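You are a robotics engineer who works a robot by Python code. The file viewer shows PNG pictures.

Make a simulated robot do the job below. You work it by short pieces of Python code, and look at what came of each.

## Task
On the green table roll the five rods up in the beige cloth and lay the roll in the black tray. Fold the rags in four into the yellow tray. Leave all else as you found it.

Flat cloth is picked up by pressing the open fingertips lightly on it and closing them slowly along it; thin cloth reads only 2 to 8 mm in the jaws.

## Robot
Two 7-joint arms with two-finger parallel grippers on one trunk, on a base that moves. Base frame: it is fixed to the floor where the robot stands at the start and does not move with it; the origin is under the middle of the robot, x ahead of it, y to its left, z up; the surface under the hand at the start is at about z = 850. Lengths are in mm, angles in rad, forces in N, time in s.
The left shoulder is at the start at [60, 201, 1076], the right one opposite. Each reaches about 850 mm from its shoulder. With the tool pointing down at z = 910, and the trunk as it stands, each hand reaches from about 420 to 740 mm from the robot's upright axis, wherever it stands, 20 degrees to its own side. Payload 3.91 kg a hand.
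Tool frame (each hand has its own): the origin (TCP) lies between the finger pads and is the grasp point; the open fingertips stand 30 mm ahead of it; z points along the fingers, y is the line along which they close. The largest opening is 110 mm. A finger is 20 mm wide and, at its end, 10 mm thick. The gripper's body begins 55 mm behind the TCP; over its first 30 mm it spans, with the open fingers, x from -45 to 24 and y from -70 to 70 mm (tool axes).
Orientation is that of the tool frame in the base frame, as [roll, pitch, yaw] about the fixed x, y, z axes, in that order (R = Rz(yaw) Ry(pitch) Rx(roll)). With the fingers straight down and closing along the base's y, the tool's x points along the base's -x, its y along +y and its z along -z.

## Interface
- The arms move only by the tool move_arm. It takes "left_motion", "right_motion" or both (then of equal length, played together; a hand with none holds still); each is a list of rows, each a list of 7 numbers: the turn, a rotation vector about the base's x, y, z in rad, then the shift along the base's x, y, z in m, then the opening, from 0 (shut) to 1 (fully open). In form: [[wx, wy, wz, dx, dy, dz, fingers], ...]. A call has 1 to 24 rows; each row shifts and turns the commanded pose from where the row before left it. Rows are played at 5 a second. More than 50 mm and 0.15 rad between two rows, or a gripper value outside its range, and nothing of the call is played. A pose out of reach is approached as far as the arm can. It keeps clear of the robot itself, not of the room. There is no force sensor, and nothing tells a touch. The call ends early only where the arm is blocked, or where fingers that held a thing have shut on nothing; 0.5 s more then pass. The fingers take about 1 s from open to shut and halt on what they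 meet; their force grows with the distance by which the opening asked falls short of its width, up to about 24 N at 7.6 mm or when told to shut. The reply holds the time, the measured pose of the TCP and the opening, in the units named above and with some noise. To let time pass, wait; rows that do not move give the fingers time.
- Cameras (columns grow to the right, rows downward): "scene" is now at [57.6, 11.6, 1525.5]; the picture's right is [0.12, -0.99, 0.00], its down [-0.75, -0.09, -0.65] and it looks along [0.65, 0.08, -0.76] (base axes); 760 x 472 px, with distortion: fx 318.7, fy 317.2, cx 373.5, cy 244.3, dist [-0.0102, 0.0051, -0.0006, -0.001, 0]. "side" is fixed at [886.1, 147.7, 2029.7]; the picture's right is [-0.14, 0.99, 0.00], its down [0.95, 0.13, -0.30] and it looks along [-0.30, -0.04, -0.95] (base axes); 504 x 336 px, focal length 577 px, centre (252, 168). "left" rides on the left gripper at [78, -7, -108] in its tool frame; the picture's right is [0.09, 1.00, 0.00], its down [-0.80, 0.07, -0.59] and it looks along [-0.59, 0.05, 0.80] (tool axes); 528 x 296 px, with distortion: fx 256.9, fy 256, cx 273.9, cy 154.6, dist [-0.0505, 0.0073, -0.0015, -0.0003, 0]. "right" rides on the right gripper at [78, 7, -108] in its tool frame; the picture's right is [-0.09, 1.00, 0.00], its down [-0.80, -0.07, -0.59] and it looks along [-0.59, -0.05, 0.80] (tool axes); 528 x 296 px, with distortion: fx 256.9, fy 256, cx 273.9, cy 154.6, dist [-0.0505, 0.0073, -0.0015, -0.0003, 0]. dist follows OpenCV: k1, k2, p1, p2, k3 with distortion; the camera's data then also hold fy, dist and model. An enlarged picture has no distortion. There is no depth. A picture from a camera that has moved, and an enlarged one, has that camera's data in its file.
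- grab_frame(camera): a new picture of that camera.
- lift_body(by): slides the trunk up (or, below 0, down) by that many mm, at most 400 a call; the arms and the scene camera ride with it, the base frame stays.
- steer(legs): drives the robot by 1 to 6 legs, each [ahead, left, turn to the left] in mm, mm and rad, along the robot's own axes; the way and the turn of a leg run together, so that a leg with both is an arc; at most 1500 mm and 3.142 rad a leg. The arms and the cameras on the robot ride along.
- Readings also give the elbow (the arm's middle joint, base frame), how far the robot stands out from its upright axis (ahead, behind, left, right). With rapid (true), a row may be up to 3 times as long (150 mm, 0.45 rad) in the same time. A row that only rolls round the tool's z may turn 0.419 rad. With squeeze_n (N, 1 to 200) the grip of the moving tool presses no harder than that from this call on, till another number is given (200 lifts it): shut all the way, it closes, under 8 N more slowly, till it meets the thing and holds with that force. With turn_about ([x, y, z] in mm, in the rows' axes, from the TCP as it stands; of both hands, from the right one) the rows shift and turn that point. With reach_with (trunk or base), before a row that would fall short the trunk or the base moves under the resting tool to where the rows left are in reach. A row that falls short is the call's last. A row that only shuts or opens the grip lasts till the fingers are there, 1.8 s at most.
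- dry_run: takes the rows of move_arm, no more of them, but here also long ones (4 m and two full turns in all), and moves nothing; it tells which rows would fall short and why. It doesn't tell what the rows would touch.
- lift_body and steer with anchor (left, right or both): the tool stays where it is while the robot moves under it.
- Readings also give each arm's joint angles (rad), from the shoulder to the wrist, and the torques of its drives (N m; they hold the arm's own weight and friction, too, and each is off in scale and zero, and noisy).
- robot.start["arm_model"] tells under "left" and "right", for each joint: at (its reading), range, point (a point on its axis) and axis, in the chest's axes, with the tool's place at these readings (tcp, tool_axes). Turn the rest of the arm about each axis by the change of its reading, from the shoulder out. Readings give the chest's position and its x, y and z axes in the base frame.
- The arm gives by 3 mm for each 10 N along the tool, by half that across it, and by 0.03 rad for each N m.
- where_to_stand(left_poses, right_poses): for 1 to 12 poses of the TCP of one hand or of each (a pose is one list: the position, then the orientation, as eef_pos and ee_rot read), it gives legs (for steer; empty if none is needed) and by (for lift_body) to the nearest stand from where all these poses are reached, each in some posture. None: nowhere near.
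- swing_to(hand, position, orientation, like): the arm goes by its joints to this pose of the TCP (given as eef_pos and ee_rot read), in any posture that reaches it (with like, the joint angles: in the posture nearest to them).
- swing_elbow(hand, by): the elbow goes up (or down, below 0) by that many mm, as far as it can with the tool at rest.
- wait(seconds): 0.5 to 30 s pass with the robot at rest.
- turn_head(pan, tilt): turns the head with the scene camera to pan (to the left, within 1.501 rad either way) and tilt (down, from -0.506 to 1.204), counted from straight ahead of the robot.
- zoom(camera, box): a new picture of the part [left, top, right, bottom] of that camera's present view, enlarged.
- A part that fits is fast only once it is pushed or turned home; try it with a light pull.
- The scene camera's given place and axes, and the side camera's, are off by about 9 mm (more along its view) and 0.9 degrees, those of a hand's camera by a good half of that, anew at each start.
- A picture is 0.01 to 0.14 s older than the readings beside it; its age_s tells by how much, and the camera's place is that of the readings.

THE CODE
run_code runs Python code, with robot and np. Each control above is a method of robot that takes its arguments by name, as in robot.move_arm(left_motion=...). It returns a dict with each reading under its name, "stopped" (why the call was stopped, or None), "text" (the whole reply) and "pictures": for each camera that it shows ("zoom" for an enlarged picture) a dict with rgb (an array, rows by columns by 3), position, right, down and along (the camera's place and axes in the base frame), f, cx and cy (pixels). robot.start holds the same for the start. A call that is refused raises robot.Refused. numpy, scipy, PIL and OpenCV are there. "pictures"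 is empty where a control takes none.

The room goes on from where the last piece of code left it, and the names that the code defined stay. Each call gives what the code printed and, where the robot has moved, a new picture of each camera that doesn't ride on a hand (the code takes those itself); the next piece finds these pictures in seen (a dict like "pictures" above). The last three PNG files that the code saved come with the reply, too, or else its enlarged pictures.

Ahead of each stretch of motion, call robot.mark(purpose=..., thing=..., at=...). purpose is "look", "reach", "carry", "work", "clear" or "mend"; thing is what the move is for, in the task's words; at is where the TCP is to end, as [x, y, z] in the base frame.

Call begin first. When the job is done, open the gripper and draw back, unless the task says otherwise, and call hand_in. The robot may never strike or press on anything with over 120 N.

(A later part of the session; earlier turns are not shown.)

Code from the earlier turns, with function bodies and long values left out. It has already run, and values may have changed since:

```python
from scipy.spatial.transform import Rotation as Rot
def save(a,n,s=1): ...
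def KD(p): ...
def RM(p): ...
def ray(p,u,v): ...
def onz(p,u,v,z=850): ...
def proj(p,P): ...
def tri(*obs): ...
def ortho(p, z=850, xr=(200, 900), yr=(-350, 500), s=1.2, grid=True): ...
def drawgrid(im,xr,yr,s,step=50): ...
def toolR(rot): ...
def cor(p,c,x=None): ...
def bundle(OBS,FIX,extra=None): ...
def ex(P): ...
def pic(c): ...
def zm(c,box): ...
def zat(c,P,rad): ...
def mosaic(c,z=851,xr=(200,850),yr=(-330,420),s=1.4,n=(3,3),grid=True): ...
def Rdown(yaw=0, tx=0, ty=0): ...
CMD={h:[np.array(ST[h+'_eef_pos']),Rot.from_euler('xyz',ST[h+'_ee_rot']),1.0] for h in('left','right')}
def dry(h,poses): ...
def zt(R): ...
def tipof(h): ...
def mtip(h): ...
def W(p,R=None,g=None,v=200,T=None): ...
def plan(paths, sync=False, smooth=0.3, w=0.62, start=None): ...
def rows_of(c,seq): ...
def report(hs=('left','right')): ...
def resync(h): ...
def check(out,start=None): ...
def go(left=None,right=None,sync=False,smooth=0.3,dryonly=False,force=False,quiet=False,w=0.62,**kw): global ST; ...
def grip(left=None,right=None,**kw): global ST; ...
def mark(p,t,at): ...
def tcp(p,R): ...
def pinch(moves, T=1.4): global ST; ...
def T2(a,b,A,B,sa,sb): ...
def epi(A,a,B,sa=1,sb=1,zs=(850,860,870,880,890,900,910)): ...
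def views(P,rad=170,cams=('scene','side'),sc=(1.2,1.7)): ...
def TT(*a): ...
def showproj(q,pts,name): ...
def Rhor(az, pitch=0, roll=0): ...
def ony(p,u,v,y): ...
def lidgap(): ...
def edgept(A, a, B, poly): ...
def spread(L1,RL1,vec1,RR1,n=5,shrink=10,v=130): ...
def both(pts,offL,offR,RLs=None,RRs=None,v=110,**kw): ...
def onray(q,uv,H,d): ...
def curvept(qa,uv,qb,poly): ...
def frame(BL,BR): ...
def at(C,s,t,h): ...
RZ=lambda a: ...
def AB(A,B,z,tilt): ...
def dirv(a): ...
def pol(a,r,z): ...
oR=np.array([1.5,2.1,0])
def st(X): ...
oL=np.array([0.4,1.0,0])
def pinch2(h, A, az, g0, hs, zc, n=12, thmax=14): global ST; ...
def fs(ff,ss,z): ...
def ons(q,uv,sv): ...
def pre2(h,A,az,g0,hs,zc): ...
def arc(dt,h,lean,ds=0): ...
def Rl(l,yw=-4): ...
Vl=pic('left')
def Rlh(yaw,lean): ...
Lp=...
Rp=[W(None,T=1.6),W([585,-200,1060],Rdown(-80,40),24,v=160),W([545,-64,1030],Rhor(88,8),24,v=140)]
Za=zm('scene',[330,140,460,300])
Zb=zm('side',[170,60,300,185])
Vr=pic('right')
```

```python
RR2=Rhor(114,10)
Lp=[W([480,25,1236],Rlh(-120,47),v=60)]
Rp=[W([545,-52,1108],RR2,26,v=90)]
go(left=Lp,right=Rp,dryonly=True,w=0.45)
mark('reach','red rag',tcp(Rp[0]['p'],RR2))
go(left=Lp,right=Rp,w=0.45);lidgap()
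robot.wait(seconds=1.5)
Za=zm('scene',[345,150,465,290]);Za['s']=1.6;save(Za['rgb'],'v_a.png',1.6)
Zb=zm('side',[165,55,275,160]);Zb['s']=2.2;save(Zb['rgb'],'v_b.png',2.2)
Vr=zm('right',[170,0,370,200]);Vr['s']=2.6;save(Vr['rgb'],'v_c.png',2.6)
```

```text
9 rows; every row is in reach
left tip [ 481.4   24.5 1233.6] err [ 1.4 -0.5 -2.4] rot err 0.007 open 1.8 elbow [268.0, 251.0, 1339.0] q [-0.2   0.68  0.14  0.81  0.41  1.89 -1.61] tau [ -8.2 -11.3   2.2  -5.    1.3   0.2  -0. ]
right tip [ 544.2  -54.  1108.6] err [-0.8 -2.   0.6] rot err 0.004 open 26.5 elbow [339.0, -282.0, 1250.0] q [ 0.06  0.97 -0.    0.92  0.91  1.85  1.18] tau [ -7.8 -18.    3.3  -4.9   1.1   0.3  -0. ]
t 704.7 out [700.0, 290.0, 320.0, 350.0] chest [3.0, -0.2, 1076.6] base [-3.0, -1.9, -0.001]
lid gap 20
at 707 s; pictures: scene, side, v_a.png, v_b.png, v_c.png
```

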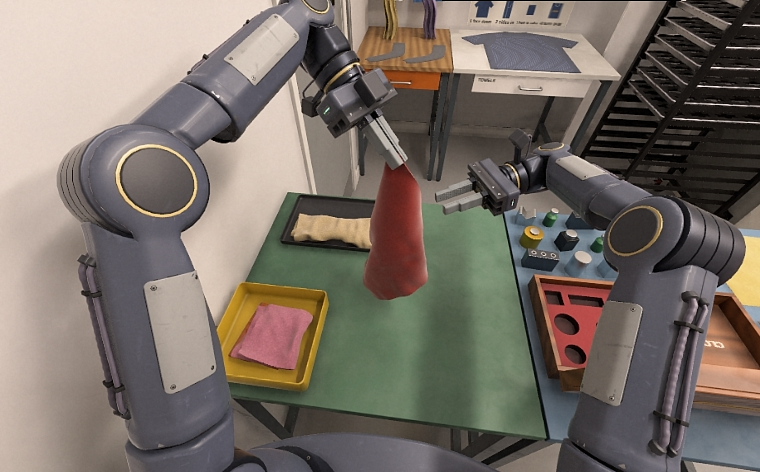

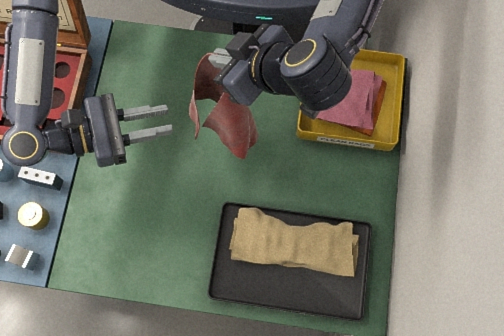

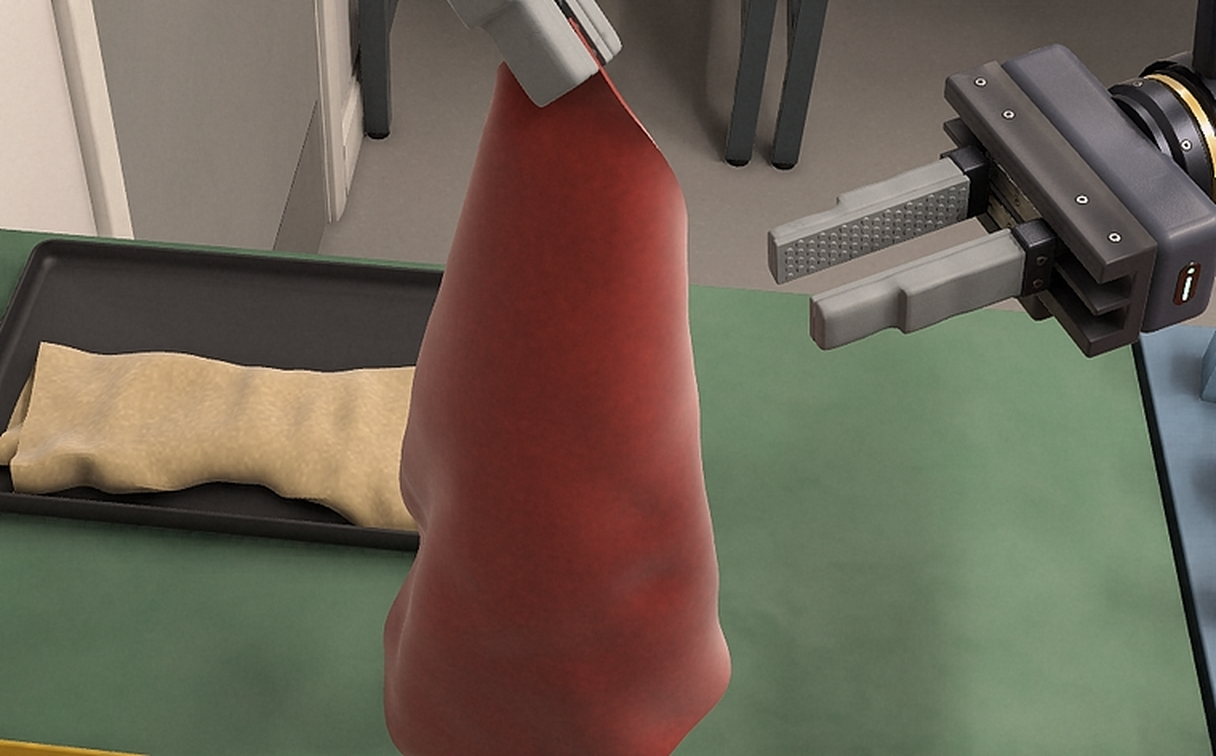

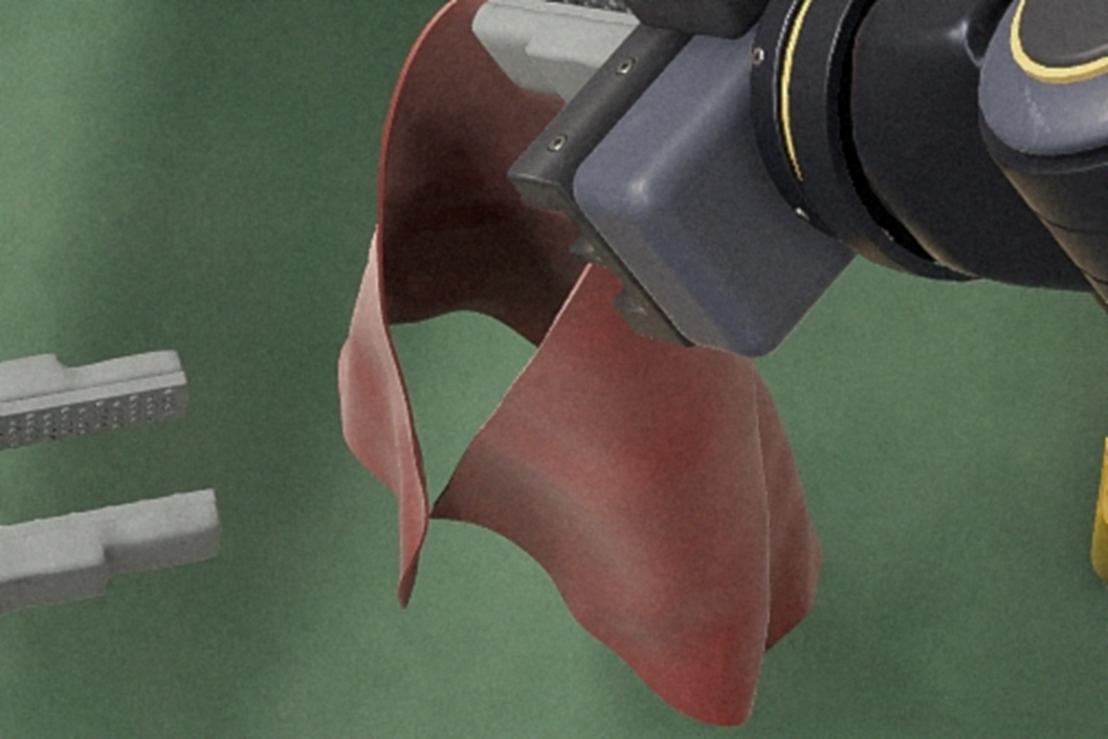

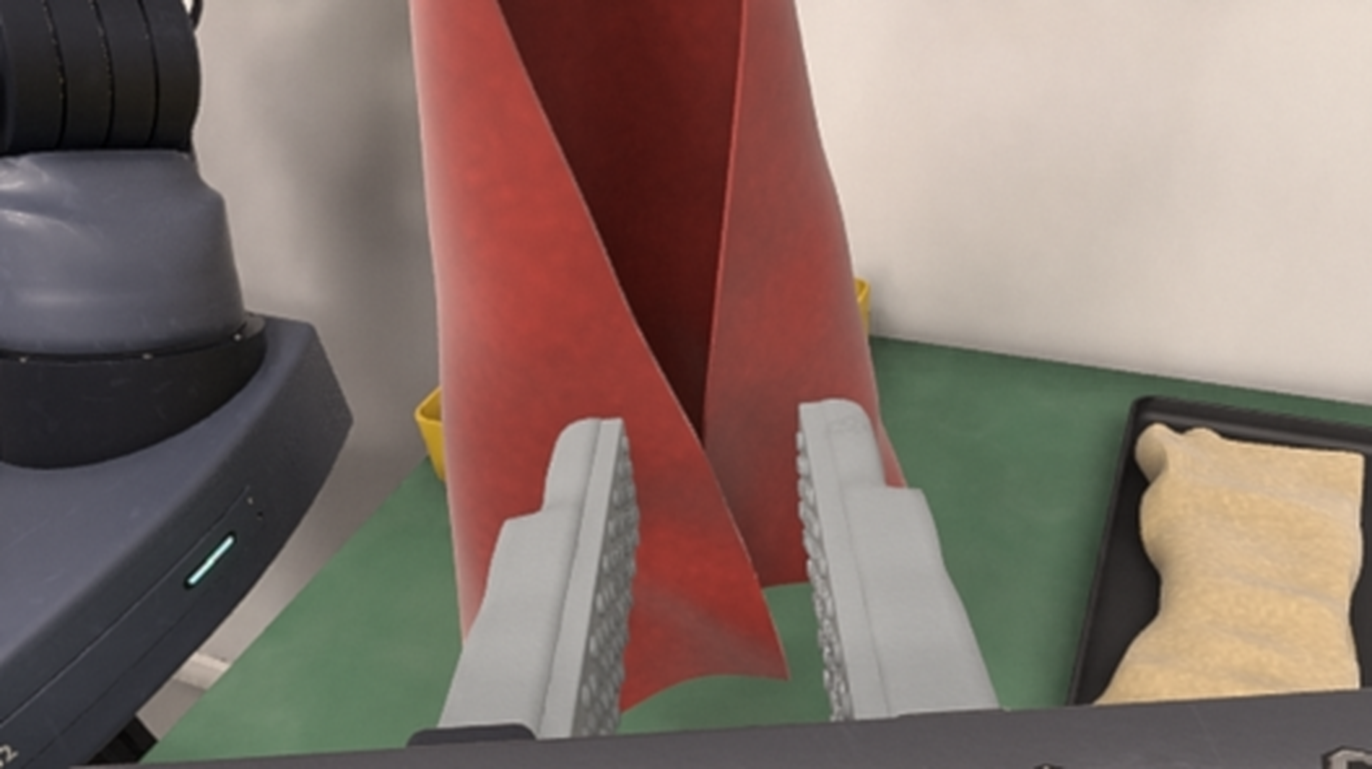

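```python
e1b=[(600,248),(590,265),(540,345),(480,435),(432,515)]
P1=np.array([curvept(Vr,uv,Zb,e1b) for uv in [(745,3),(735,120),(720,270),(705,430)]])
e2b=[(400,75),(385,130),(380,250),(385,320),(405,400),(425,480),(428,520),(403,606)]
P2=np.array([curvept(Vr,uv,Zb,e2b) for uv in [(502,3),(560,150),(620,290),(700,440),(750,560)]]+[TT((Vr,(787,678)),(Zb,(403,606)))])
Bt=np.array([curvept(Vr,uv,Zb,[(432,515),(490,530),(545,570),(580,625),(650,675),(700,718)]) for uv in [(765,587),(803,582)]])
f=dirv(114);s=dirv(24)
for n,P in(('E1',P1),('E2',P2),('E1 bottom',Bt)): print(n,'\n',np.c_[P@f,P@s,P[:,2]].round(0))
print('tip',mtip('right')@f,mtip('right')@s)
for z in(1000,1010,1020): c=onz(Zb,432/2.2,515/2.2,z);print(c.round(0),round(c@f),round(c@s))
```

```text
(745, 3) [ 520.4   28.4 1151.6] 0.1 [540. 345.]
(735, 120) [ 519.2   23.  1132.1] 0.2 [523. 370.]
(720, 270) [ 516.5   15.5 1103. ] 0.1 [503. 401.]
(705, 430) [ 513.7    5.6 1065.9] 0.2 [477. 441.]
(502, 3) [ 493.7  -13.  1162.7] 0.4 [382. 196.]
(560, 150) [ 500.7  -14.4 1139.7] 0.2 [381. 264.]
(620, 290) [ 507.9  -13.7 1112.8] 0.0 [389. 337.]
(700, 440) [ 519.4   -8.5 1074.5] 0.2 [415. 441.]
(750, 560) [ 528.7   -7.2 1038.2] 0.3 [426. 526.]
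[ 540.2  -14.5 1004.3] [0.3 0.3]
(765, 587) [521.4  19.2 999.9] 0.1 [539. 566.]
(803, 582) [530.2  28.3 995.8] 0.1 [568. 606.]
E1 
 [[-186.  487. 1152.]
 [-190.  484. 1132.]
 [-196.  478. 1103.]
 [-204.  472. 1066.]]
E2 
 [[-213.  446. 1163.]
 [-217.  452. 1140.]
 [-219.  458. 1113.]
 [-219.  471. 1075.]
 [-222.  480. 1038.]
 [-233.  488. 1004.]]
E1 bottom 
 [[-195.  484. 1000.]
 [-190.  496.  996.]]
tip -270.69704881789113 475.2257478584186
[ 512.  -12. 1000.] -219 462
[ 515.  -11. 1010.] -219 466
[ 519.   -9. 1020.] -219 470
at 707 s; pictures: none, as the robot has not moved
```

```python
mark('reach','red rag',tcp(fs(-195,486,1014),RR2))
go(right=[W(fs(-235,491,1127)+oR,RR2,28,v=80),W(fs(-172,492,1124)+oR,RR2,28,v=60),W(fs(-174,488,1095)+oR,RR2,20,v=35,T=0.8)]);lidgap()
Zb=zm('side',[165,70,275,165]);Zb['s']=2.2;save(Zb['rgb'],'v_b.png',2.2)
Vr=zm('right',[180,10,380,200]);Vr['s']=2.4;save(Vr['rgb'],'v_c.png',2.4)
```

```text
right tip [ 516.9   39.4 1095. ] err [-1.2 -2.2 -0. ] rot err 0.005 open 18.4 elbow [335.0, -250.0, 1268.0] q [-0.07  0.95  0.03  1.12  0.94  1.62  1.12] tau [ -8.  -16.7   3.7  -5.2   1.    0.4   0. ]
t 710.4 out [670.0, 290.0, 320.0, 320.0] chest [2.9, -0.0, 1076.6] base [-3.0, -1.9, -0.001]
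lid gap 40
at 711 s; pictures: scene, side, v_b.png, v_c.png
```

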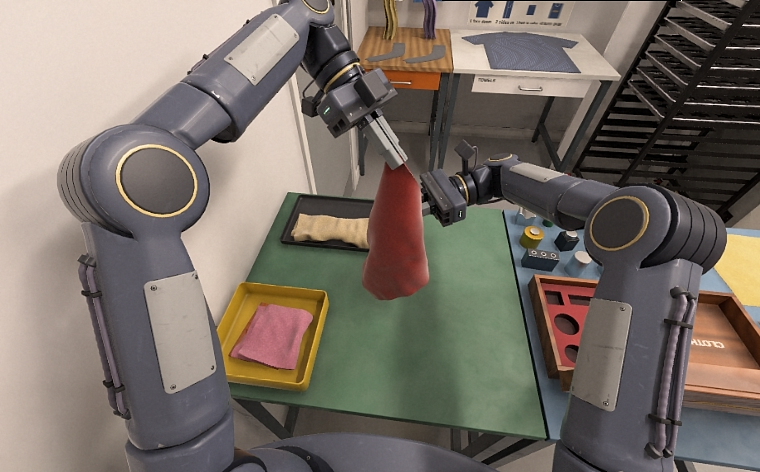

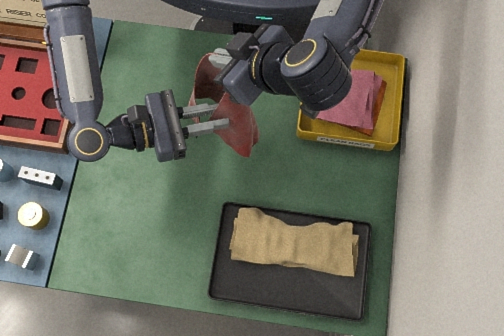

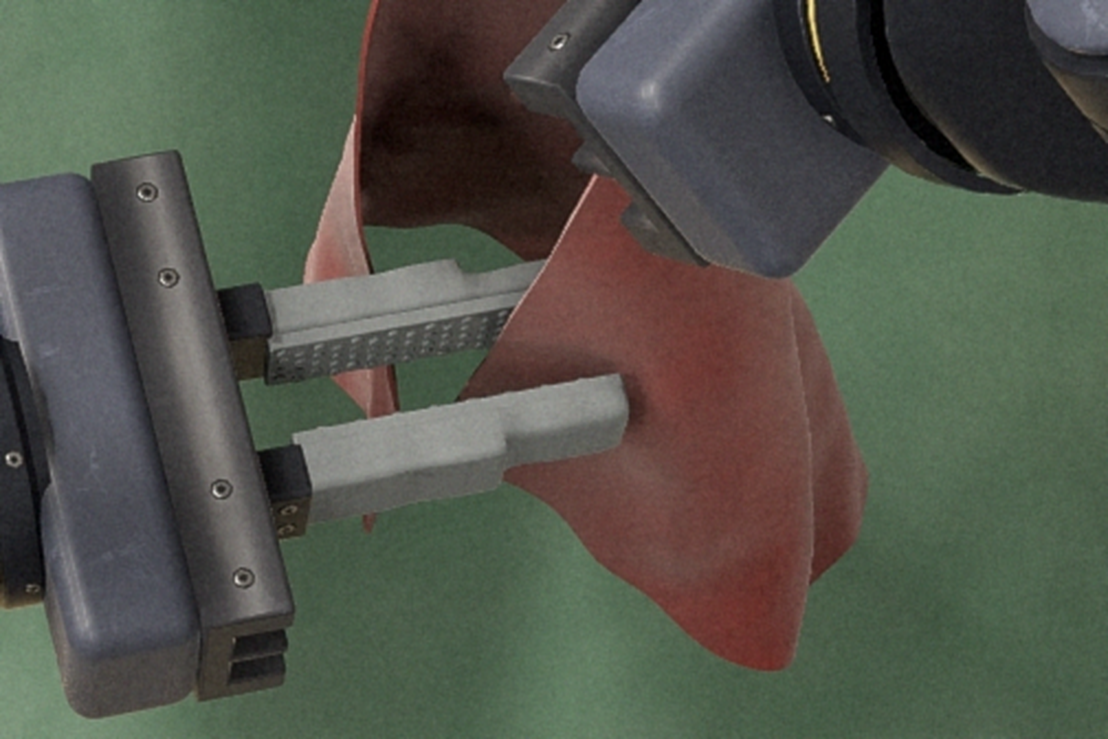

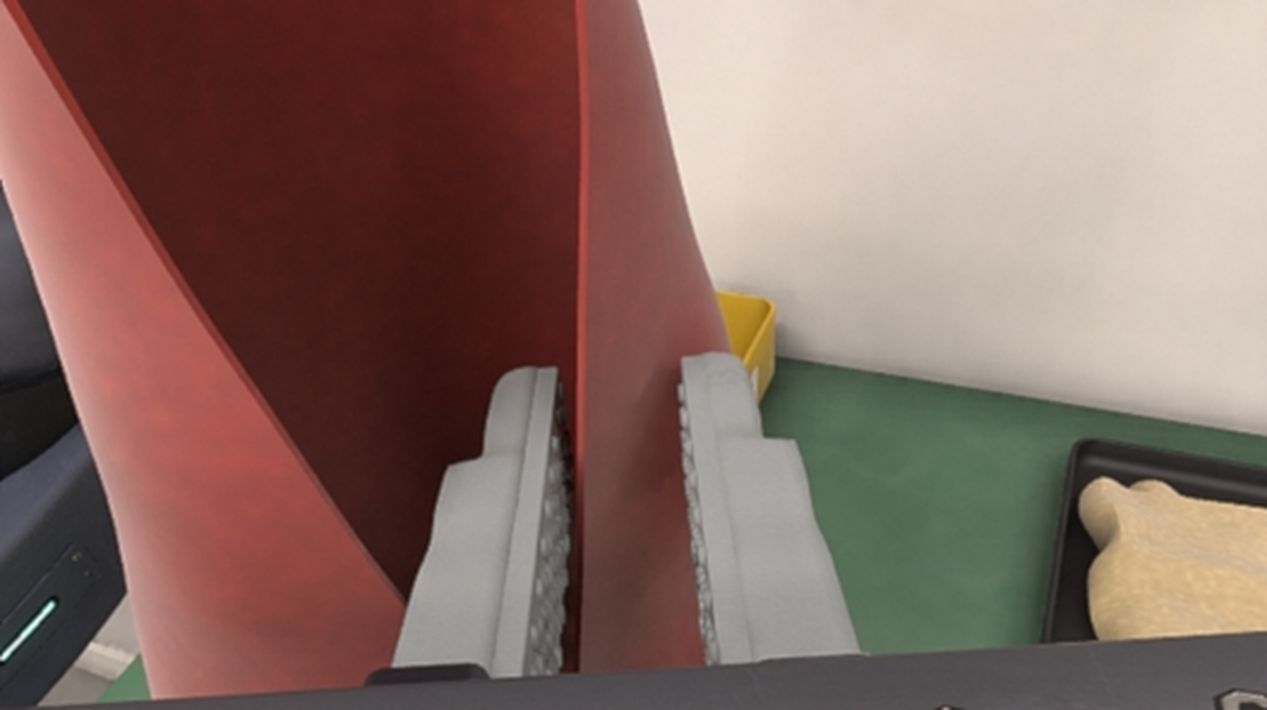

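```python
RR3=Rhor(108,13)
go(right=[W(fs(-180,486,1055)+oR,Rhor(111,12),20,v=50),W(fs(-190,484,1017)+oR,RR3,20,v=45)]);lidgap()
Zb=zm('side',[180,95,262,165]);Zb['s']=2.2;save(Zb['rgb'],'v_b.png',2.2)
Vr=zm('right',[205,40,355,190]);Vr['s']=2.4;save(Vr['rgb'],'v_c.png',2.4)
```

```text
right tip [ 519.9   23.7 1017.4] err [-1.  -1.7  0.4] rot err 0.005 open 18.4 elbow [342.0, -259.0, 1253.0] q [-0.02  0.99 -0.02  1.25  0.94  1.48  0.95] tau [ -7.2 -16.    3.5  -4.1   0.8   0.5  -0.1]
t 713.4 out [650.0, 290.0, 320.0, 320.0] chest [2.8, -0.1, 1075.8] base [-3.0, -1.9, -0.001]
lid gap 30
at 714 s; pictures: scene, side, v_b.png, v_c.png
```

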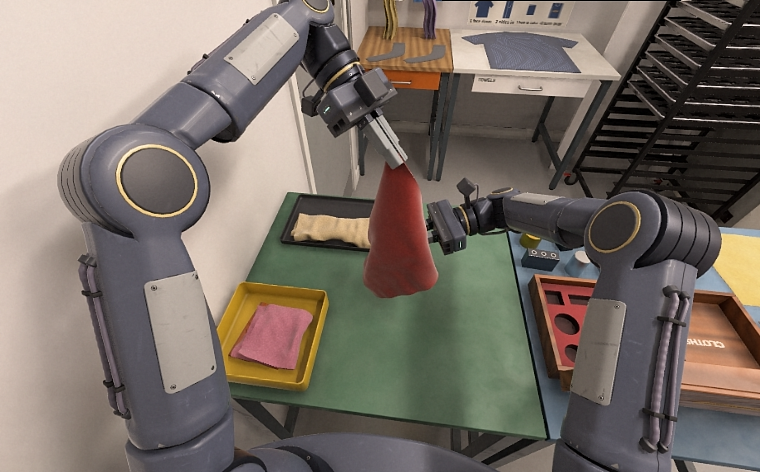

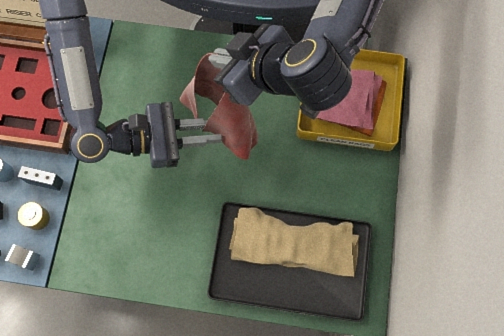

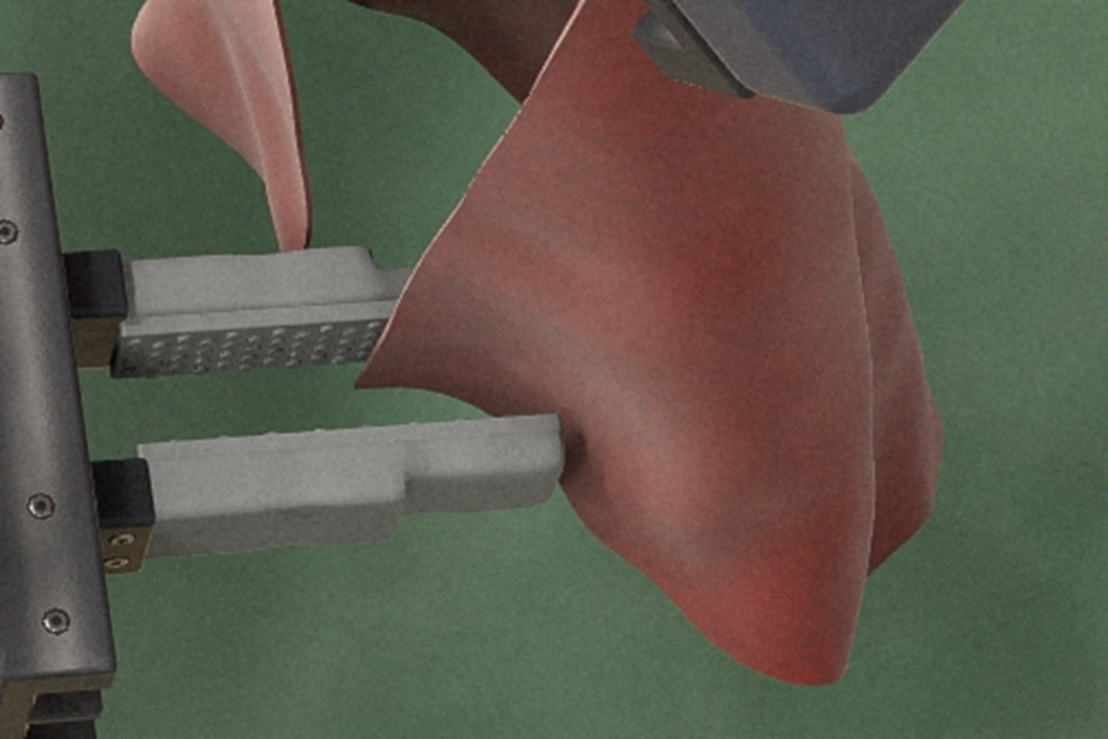

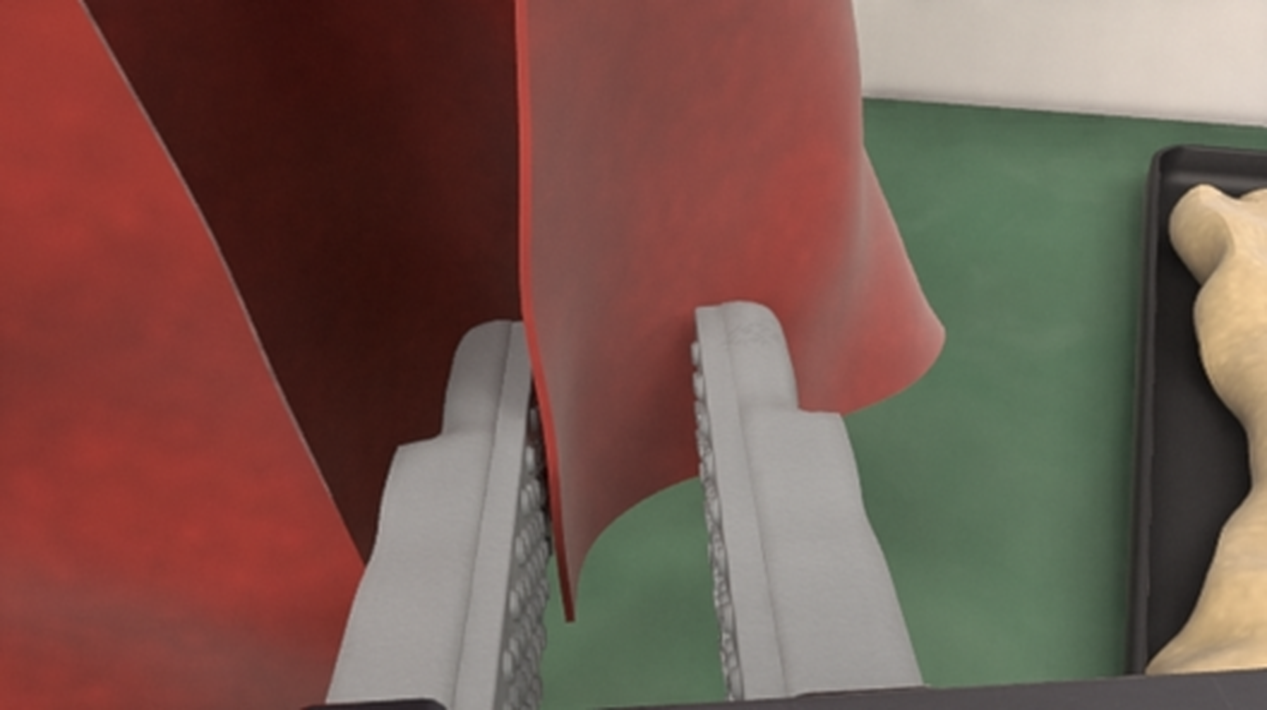

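```python
c=TT((Vr,(571,620)),(Zb,(354,387)))
R=CMD['right'][1];print('corner in tool (x up, y, z fwd from tip)',R.inv().apply(c-mtip('right')).round(1))
for uv in [(600,535),(690,480)]:
    q=curvept(Vr,uv,Zb,[(354,387),(420,390),(490,413),(540,450),(575,505)]);print(R.inv().apply(q-mtip('right')).round(1))
for uv in [(545,430),(525,280)]:
    q=curvept(Vr,uv,Zb,[(354,387),(410,275),(460,205),(520,105)]);print(R.inv().apply(q-mtip('right')).round(1))
```

```text
[ 522.9  -10.4 1009.9] [0.7 0.7]
corner in tool (x up, y, z fwd from tip) [-14.8  -7.7 -30.9]
(600, 535) [519.1  12.5 998. ] 0.0 [488. 412.]
[-21.2  -4.3  -5.8]
(690, 480) [528.3  26.3 997. ] 0.1 [554. 473.]
[-20.    8.8   4.4]
(545, 430) [ 521.1   -4.  1034.4] 0.3 [379. 337.]
[ 10.5  -7.4 -29.9]
(525, 280) [ 520.     0.2 1050.6] 0.3 [396. 302.]
[ 27.3  -7.2 -29.3]
at 714 s; pictures: none, as the robot has not moved
```

```python
d=R.apply([-6,-5,-10])
go(right=[W(tipof('right')+d,None,13,v=25)],smooth=0.2,quiet=True)
grip(right=0)
Zb=zm('side',[180,95,262,165]);Zb['s']=2.2;save(Zb['rgb'],'v_b.png',2.2)
Vr=zm('right',[205,40,355,190]);Vr['s']=2.4;save(Vr['rgb'],'v_c.png',2.4)
```

```text
open 1.8 2.1 None
at 716 s; pictures: scene, side, v_b.png, v_c.png
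```

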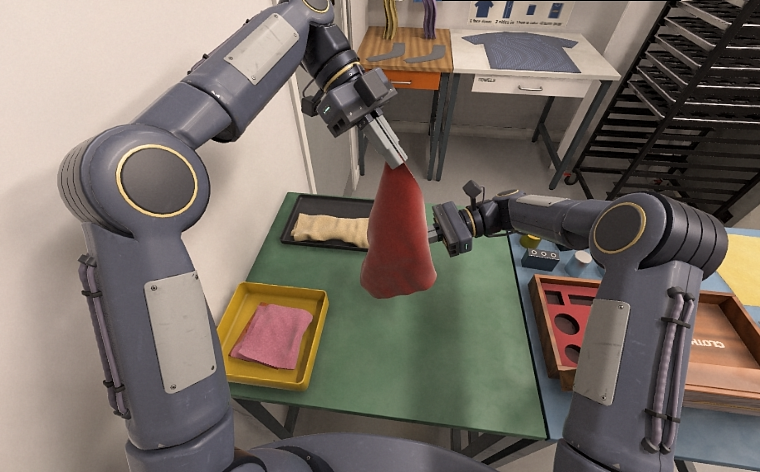

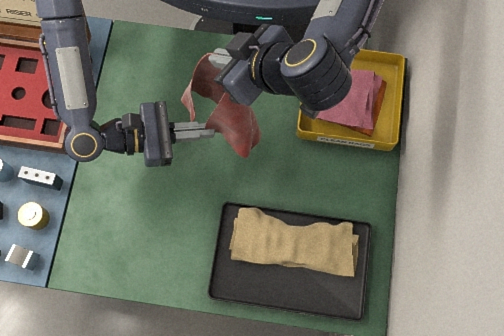

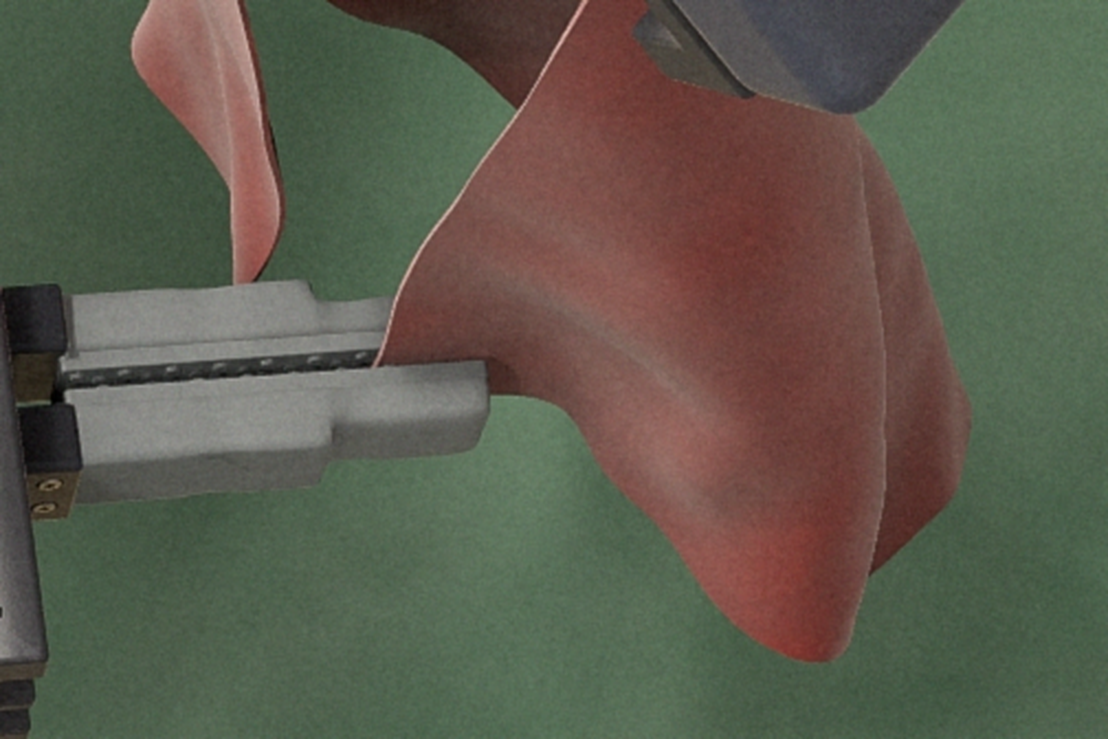

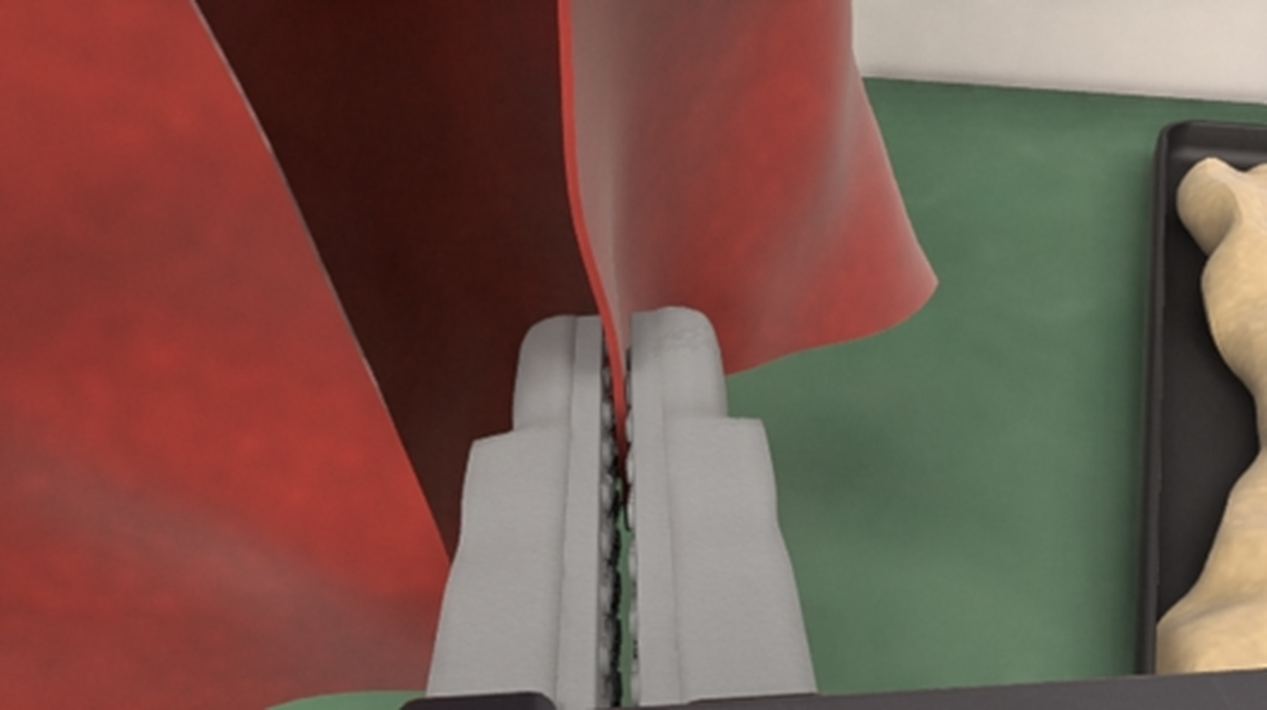

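```python
am=robot.start['arm_model']
for h in('left','right'): print(h,[np.round(j['range'],2).tolist() for j in (am[h]['joints'] if isinstance(am[h],dict) and 'joints' in am[h] else am[h])] if 1 else 0)
report()
```

```text
Traceback (most recent call last):
  File "code276", line 2, in <module>
    for h in('left','right'): print(h,[np.round(j['range'],2).tolist() for j in (am[h]['joints'] if isinstance(am[h],dict) and 'joints' in am[h] else am[h])] if 1 else 0)
                                                ~^^^^^^^^^
TypeError: string indices must be integers, not 'str'
at 716 s; pictures: none, as the robot has not moved
```

```python
print(am['left'].keys());print(am['left']['range']);print(am['right']['range']);report()
```

```text
dict_keys(['at', 'range', 'point', 'axis', 'slides', 'tcp', 'tool_axes'])
[[-2.25147, 2.25147], [-1.46608, 2.05949], [-2.56563, 2.56563], [0.03491, 2.6529], [-2.86234, 2.86234], [-2.00713, 2.00713], [-3.00197, 3.00197]]
[[-2.25147, 2.25147], [-1.46608, 2.05949], [-2.56563, 2.56563], [0.03491, 2.6529], [-2.86234, 2.86234], [-2.00713, 2.00713], [-3.00197, 3.00197]]
left tip [ 481.4   24.5 1233.7] err [ 1.4 -0.5 -2.3] rot err 0.007 open 1.8 elbow [268.0, 251.0, 1338.0] q [-0.2   0.68  0.14  0.81  0.41  1.89 -1.61] tau [ -7.9 -11.3   2.   -4.6   1.2   0.1   0. ]
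right tip [ 518.7   11.3 1014.1] err [-0.9 -2.   0.7] rot err 0.001 open 2.1 elbow [341.0, -265.0, 1253.0] q [-0.    0.98 -0.03  1.25  0.93  1.5   0.94] tau [ -7.7 -16.3   3.7  -4.4   0.9   0.6  -0. ]
t 715.8 out [650.0, 290.0, 320.0, 330.0] chest [2.9, -0.2, 1075.8] base [-3.0, -1.9, -0.001]
at 716 s; pictures: none, as the robot has not moved
```

```python
e_=dirv(-45);nn=dirv(45)
BL0=np.array([475,82,0.]);L0=BL0+13*e_
RLs=Rdown(-194);RRs=RZ(45)*Rdown(-90,3)
Lp,Rp=spread(L0-32*nn+[0,0,1135],RLs,232*e_,RRs,n=6,shrink=14)
z0=1092
lay=[(-6,z0+26),(-15,z0+6),(-52,z0-20),(-138,z0-105),(-164,962)]
L2=[W(L0+a*nn+[0,0,z],RLs,v=110) for a,z in lay];R2=[W(L0+232*e_+a*nn+[0,0,z],RRs,v=110) for a,z in lay]
def lean(ty): return Rot.from_rotvec(dirv(135)*np.radians(ty))
fb=list(zip([(-112,104),(-62,74),(-30,38),(-18,14)],[3,8,14,18]))
L3=[W(L0+a*nn+[0,0,850+h],lean(ty)*RLs) for (a,h),ty in fb];R3=[W(L0+238*e_+a*nn+[0,0,850+h],lean(ty)*RRs) for (a,h),ty in fb]
go(left=Lp,right=Rp,sync=True,dryonly=True)
go(left=Lp+L2,right=Rp+R2,sync=True,dryonly=True)
go(left=Lp+L2+L3,right=Rp+R2+R3,sync=True,dryonly=True)
print(zt(lean(18)*RLs))
```

```text
14 rows; every row is in reach
26 rows; right hand would fall short: row 7 (row 7: joint 6 at its end (1 is at the shoulder); short by 8.0 mm and 0.052 rad; another posture of the arm reaches the last pose; with reach_with the robot looks for a place from which the rows are in reach)
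30 rows; every row is in reach
[-0.219 -0.219 -0.951]
at 716 s; pictures: scene, side
```

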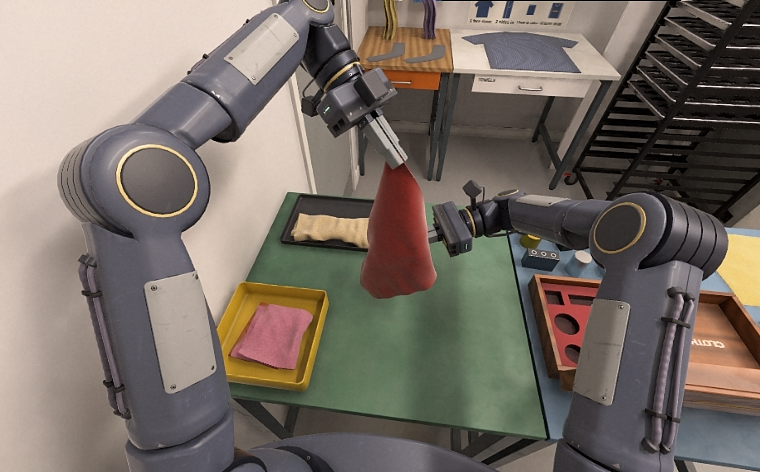

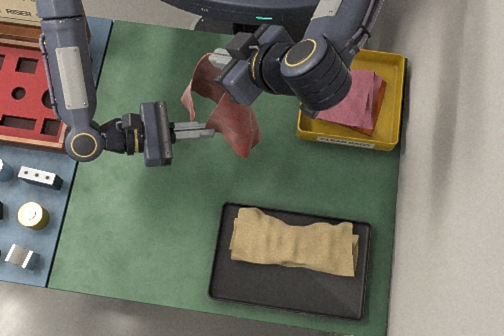

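```python
BL0=np.array([462,78,0.]);L0=BL0+13*e_
RL1=lean(-6)*RLs;RR1=lean(-6)*RRs
Lp,Rp=spread(L0-22*nn+[0,0,1132],RL1,230*e_,RR1,n=6,shrink=14)
mark('work','red rag',tcp(Lp[-1]['p'],RL1))
go(left=Lp,right=Rp,sync=True)
robot.wait(seconds=1.0)
Va,Vb=views([540,-30,1010],190,sc=(1.3,1.8))
Vl=pic('left');Vl['s']=2;save(Vl['rgb'],'v_c.png',2)
```

```text
left tip [ 456.7   52.6 1130.4] err [ 1.  -0.6 -1.6] rot err 0.009 open 1.8 elbow [199.0, 236.0, 1382.0] q [-0.48  0.48  0.18  1.37 -0.47  1.51 -2.67] tau [-5.2 -8.6  2.  -5.2 -0.1  0.1  0. ]
right tip [ 617.1 -111.2 1132.4] err [-1.2 -1.8  0.4] rot err 0.006 open 1.8 elbow [300.0, -174.0, 1313.0] q [-0.42  0.89 -0.44  0.6   0.09  1.69  0.92] tau [ -7.5 -16.1   1.1  -6.    0.2  -0.1  -0. ]
t 719.7 out [670.0, 290.0, 310.0, 290.0] chest [2.5, -0.1, 1075.8] base [-3.0, -1.9, -0.001]
at 721 s; pictures: scene, side, v_scene.png, v_side.png, v_c.png
```

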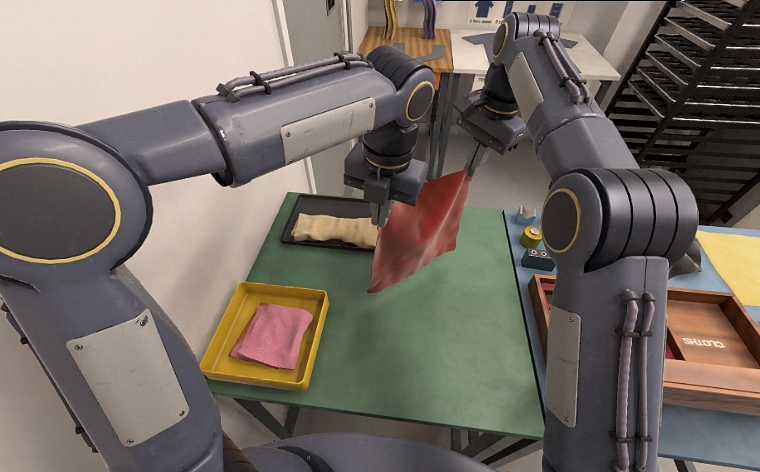

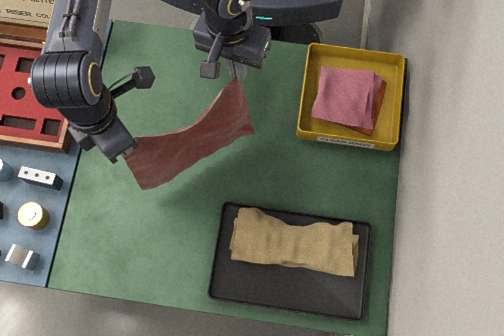

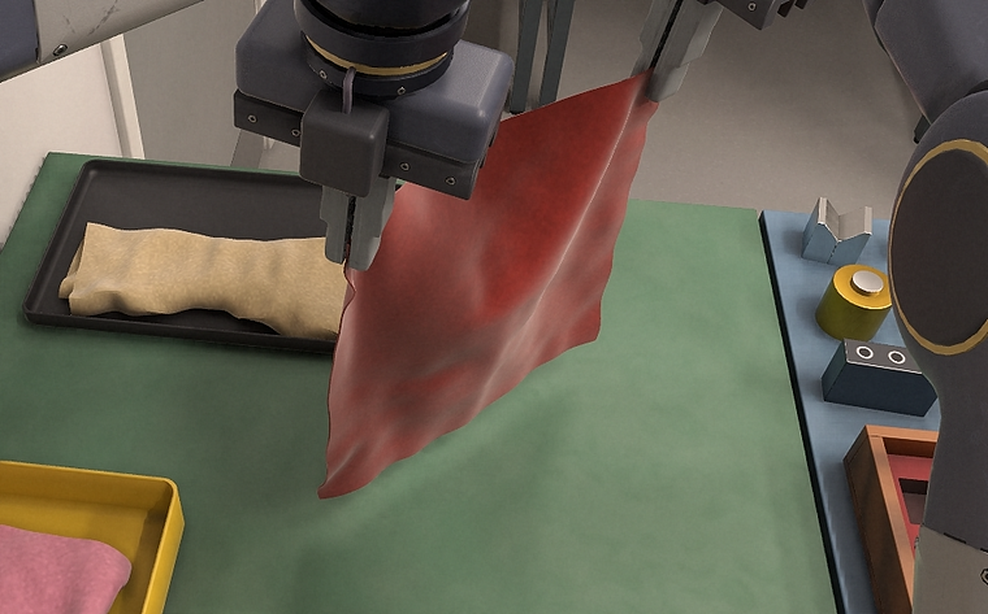

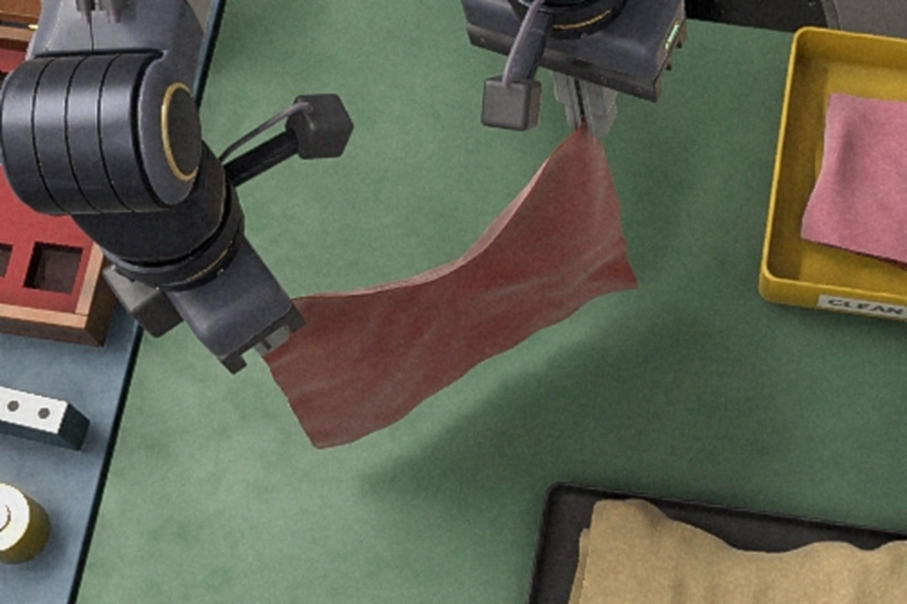

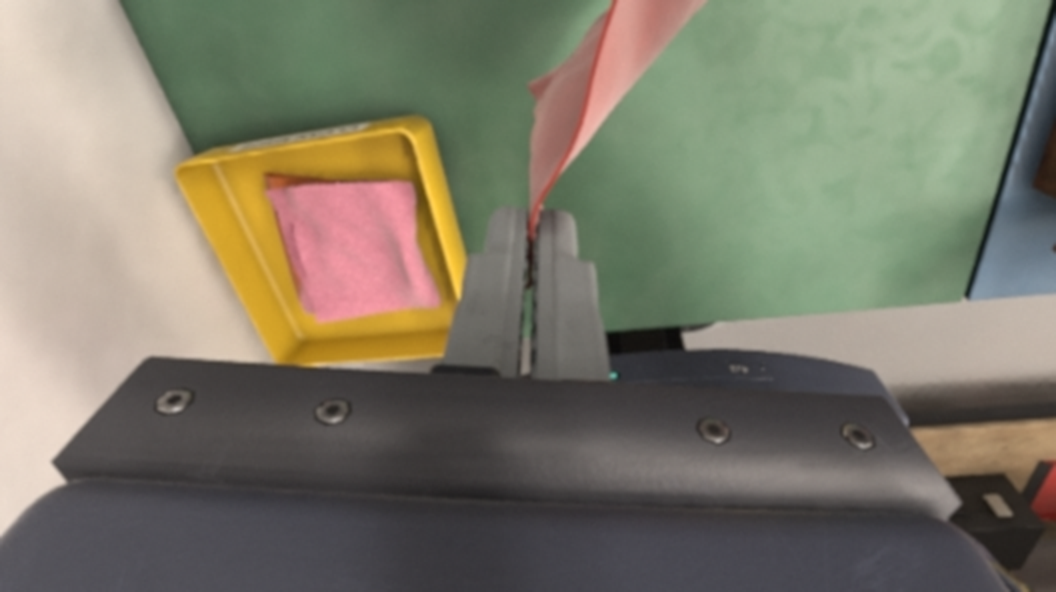

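```python
BL=TT((Va,(319,495)),(Vb,(638,288)),(Vl,(529,86)));BR=TT((Va,(597,339)),(Vb,(317,446)))
print(np.linalg.norm(BL-BR),(BL-mtip('left'))@e_,(BR-mtip('right'))@e_,(BL-mtip('left'))@nn,(BR-mtip('right'))@nn)
for uv in [(400,460),(470,420),(540,365)]: curvept(Va,uv,Vb,[(638,288),(598,295),(540,330),(470,372),(390,425),(340,446),(317,446)])
TE=[mtip('left')+[0,0,19]]+[curvept(Vb,uv,Va,[(380,225),(400,188),(450,150),(502,121),(580,93),(652,70)]) for uv in [(540,172),(460,262),(400,285),(340,295)]]+[mtip('right')+[0,0,17]]
print([round((p-mtip('left'))@nn) for p in TE],np.linalg.norm(np.diff(TE,axis=0),axis=1).sum())
```

```text
[463.5  80.1 883.3] [5.  1.9 5.1]
[ 622.8 -122.6  895.6] [2.8 2.8]
258.14106525127113 -14.619511946250743 12.103924628962423 24.282379794336798 -3.9904025031821173
(400, 460) [502.   21.2 880.3] 0.7 [550. 324.]
(470, 420) [544.5 -27.2 879.6] 0.6 [475. 369.]
(540, 365) [596.3 -77.  888.9] 0.1 [393. 423.]
(540, 172) [ 498.7   27.9 1145.7] 0.2 [409. 181.]
(460, 262) [ 557.5   -9.6 1136. ] 0.4 [482. 132.]
(400, 285) [ 578.   -40.1 1139.9] 0.1 [537. 108.]
(340, 295) [ 591.5  -71.1 1146.5] 0.4 [592.  89.]
[0, 12, 27, 20, 8, -2] 238.38485639143602
at 721 s; pictures: none, as the robot has not moved
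```

```python
z0=1095
lay=[(-12,z0+24,-6),(-18,z0+6,-6),(-54,z0-20,-5),(-140,z0-106,-2),(-166,963,0)]
L2=[W(L0+a*nn+[0,0,z+1.5]+oL,lean(ty)*RLs,v=110) for a,z,ty in lay];R2=[W(L0+237*e_+a*nn+[0,0,z]+oR,lean(ty)*RRs,v=110) for a,z,ty in lay]
mark('work','red rag',tcp(L2[-1]['p'],RLs))
go(left=L2,right=R2,sync=True)
Va,Vb=views([500,-50,880],190,sc=(1.3,1.8))
Vr=pic('right');Vr['s']=2;save(Vr['rgb'],'v_c.png',2)
```

```text
left tip [355.1 -48.7 962.1] err [ 0.9 -1.1 -2.4] rot err 0.007 open 1.8 elbow [233.0, 185.0, 1366.0] q [-0.59  0.66  0.22  1.8  -0.46  1.   -2.29] tau [-5.4 -9.4  2.1 -3.8 -0.  -0.  -0. ]
right tip [ 521.5 -216.2  962.8] err [-1.3 -2.1 -0.2] rot err 0.004 open 1.8 elbow [255.0, -217.0, 1351.0] q [-0.39  0.67 -0.53  1.46  0.01  1.09  0.74] tau [ -6.2 -12.1   1.2  -5.8   0.1   0.1  -0. ]
t 724.1 out [580.0, 290.0, 300.0, 290.0] chest [2.2, -0.6, 1075.7] base [-3.0, -1.9, -0.001]
at 724 s; pictures: scene, side, v_scene.png, v_side.png, v_c.png
```

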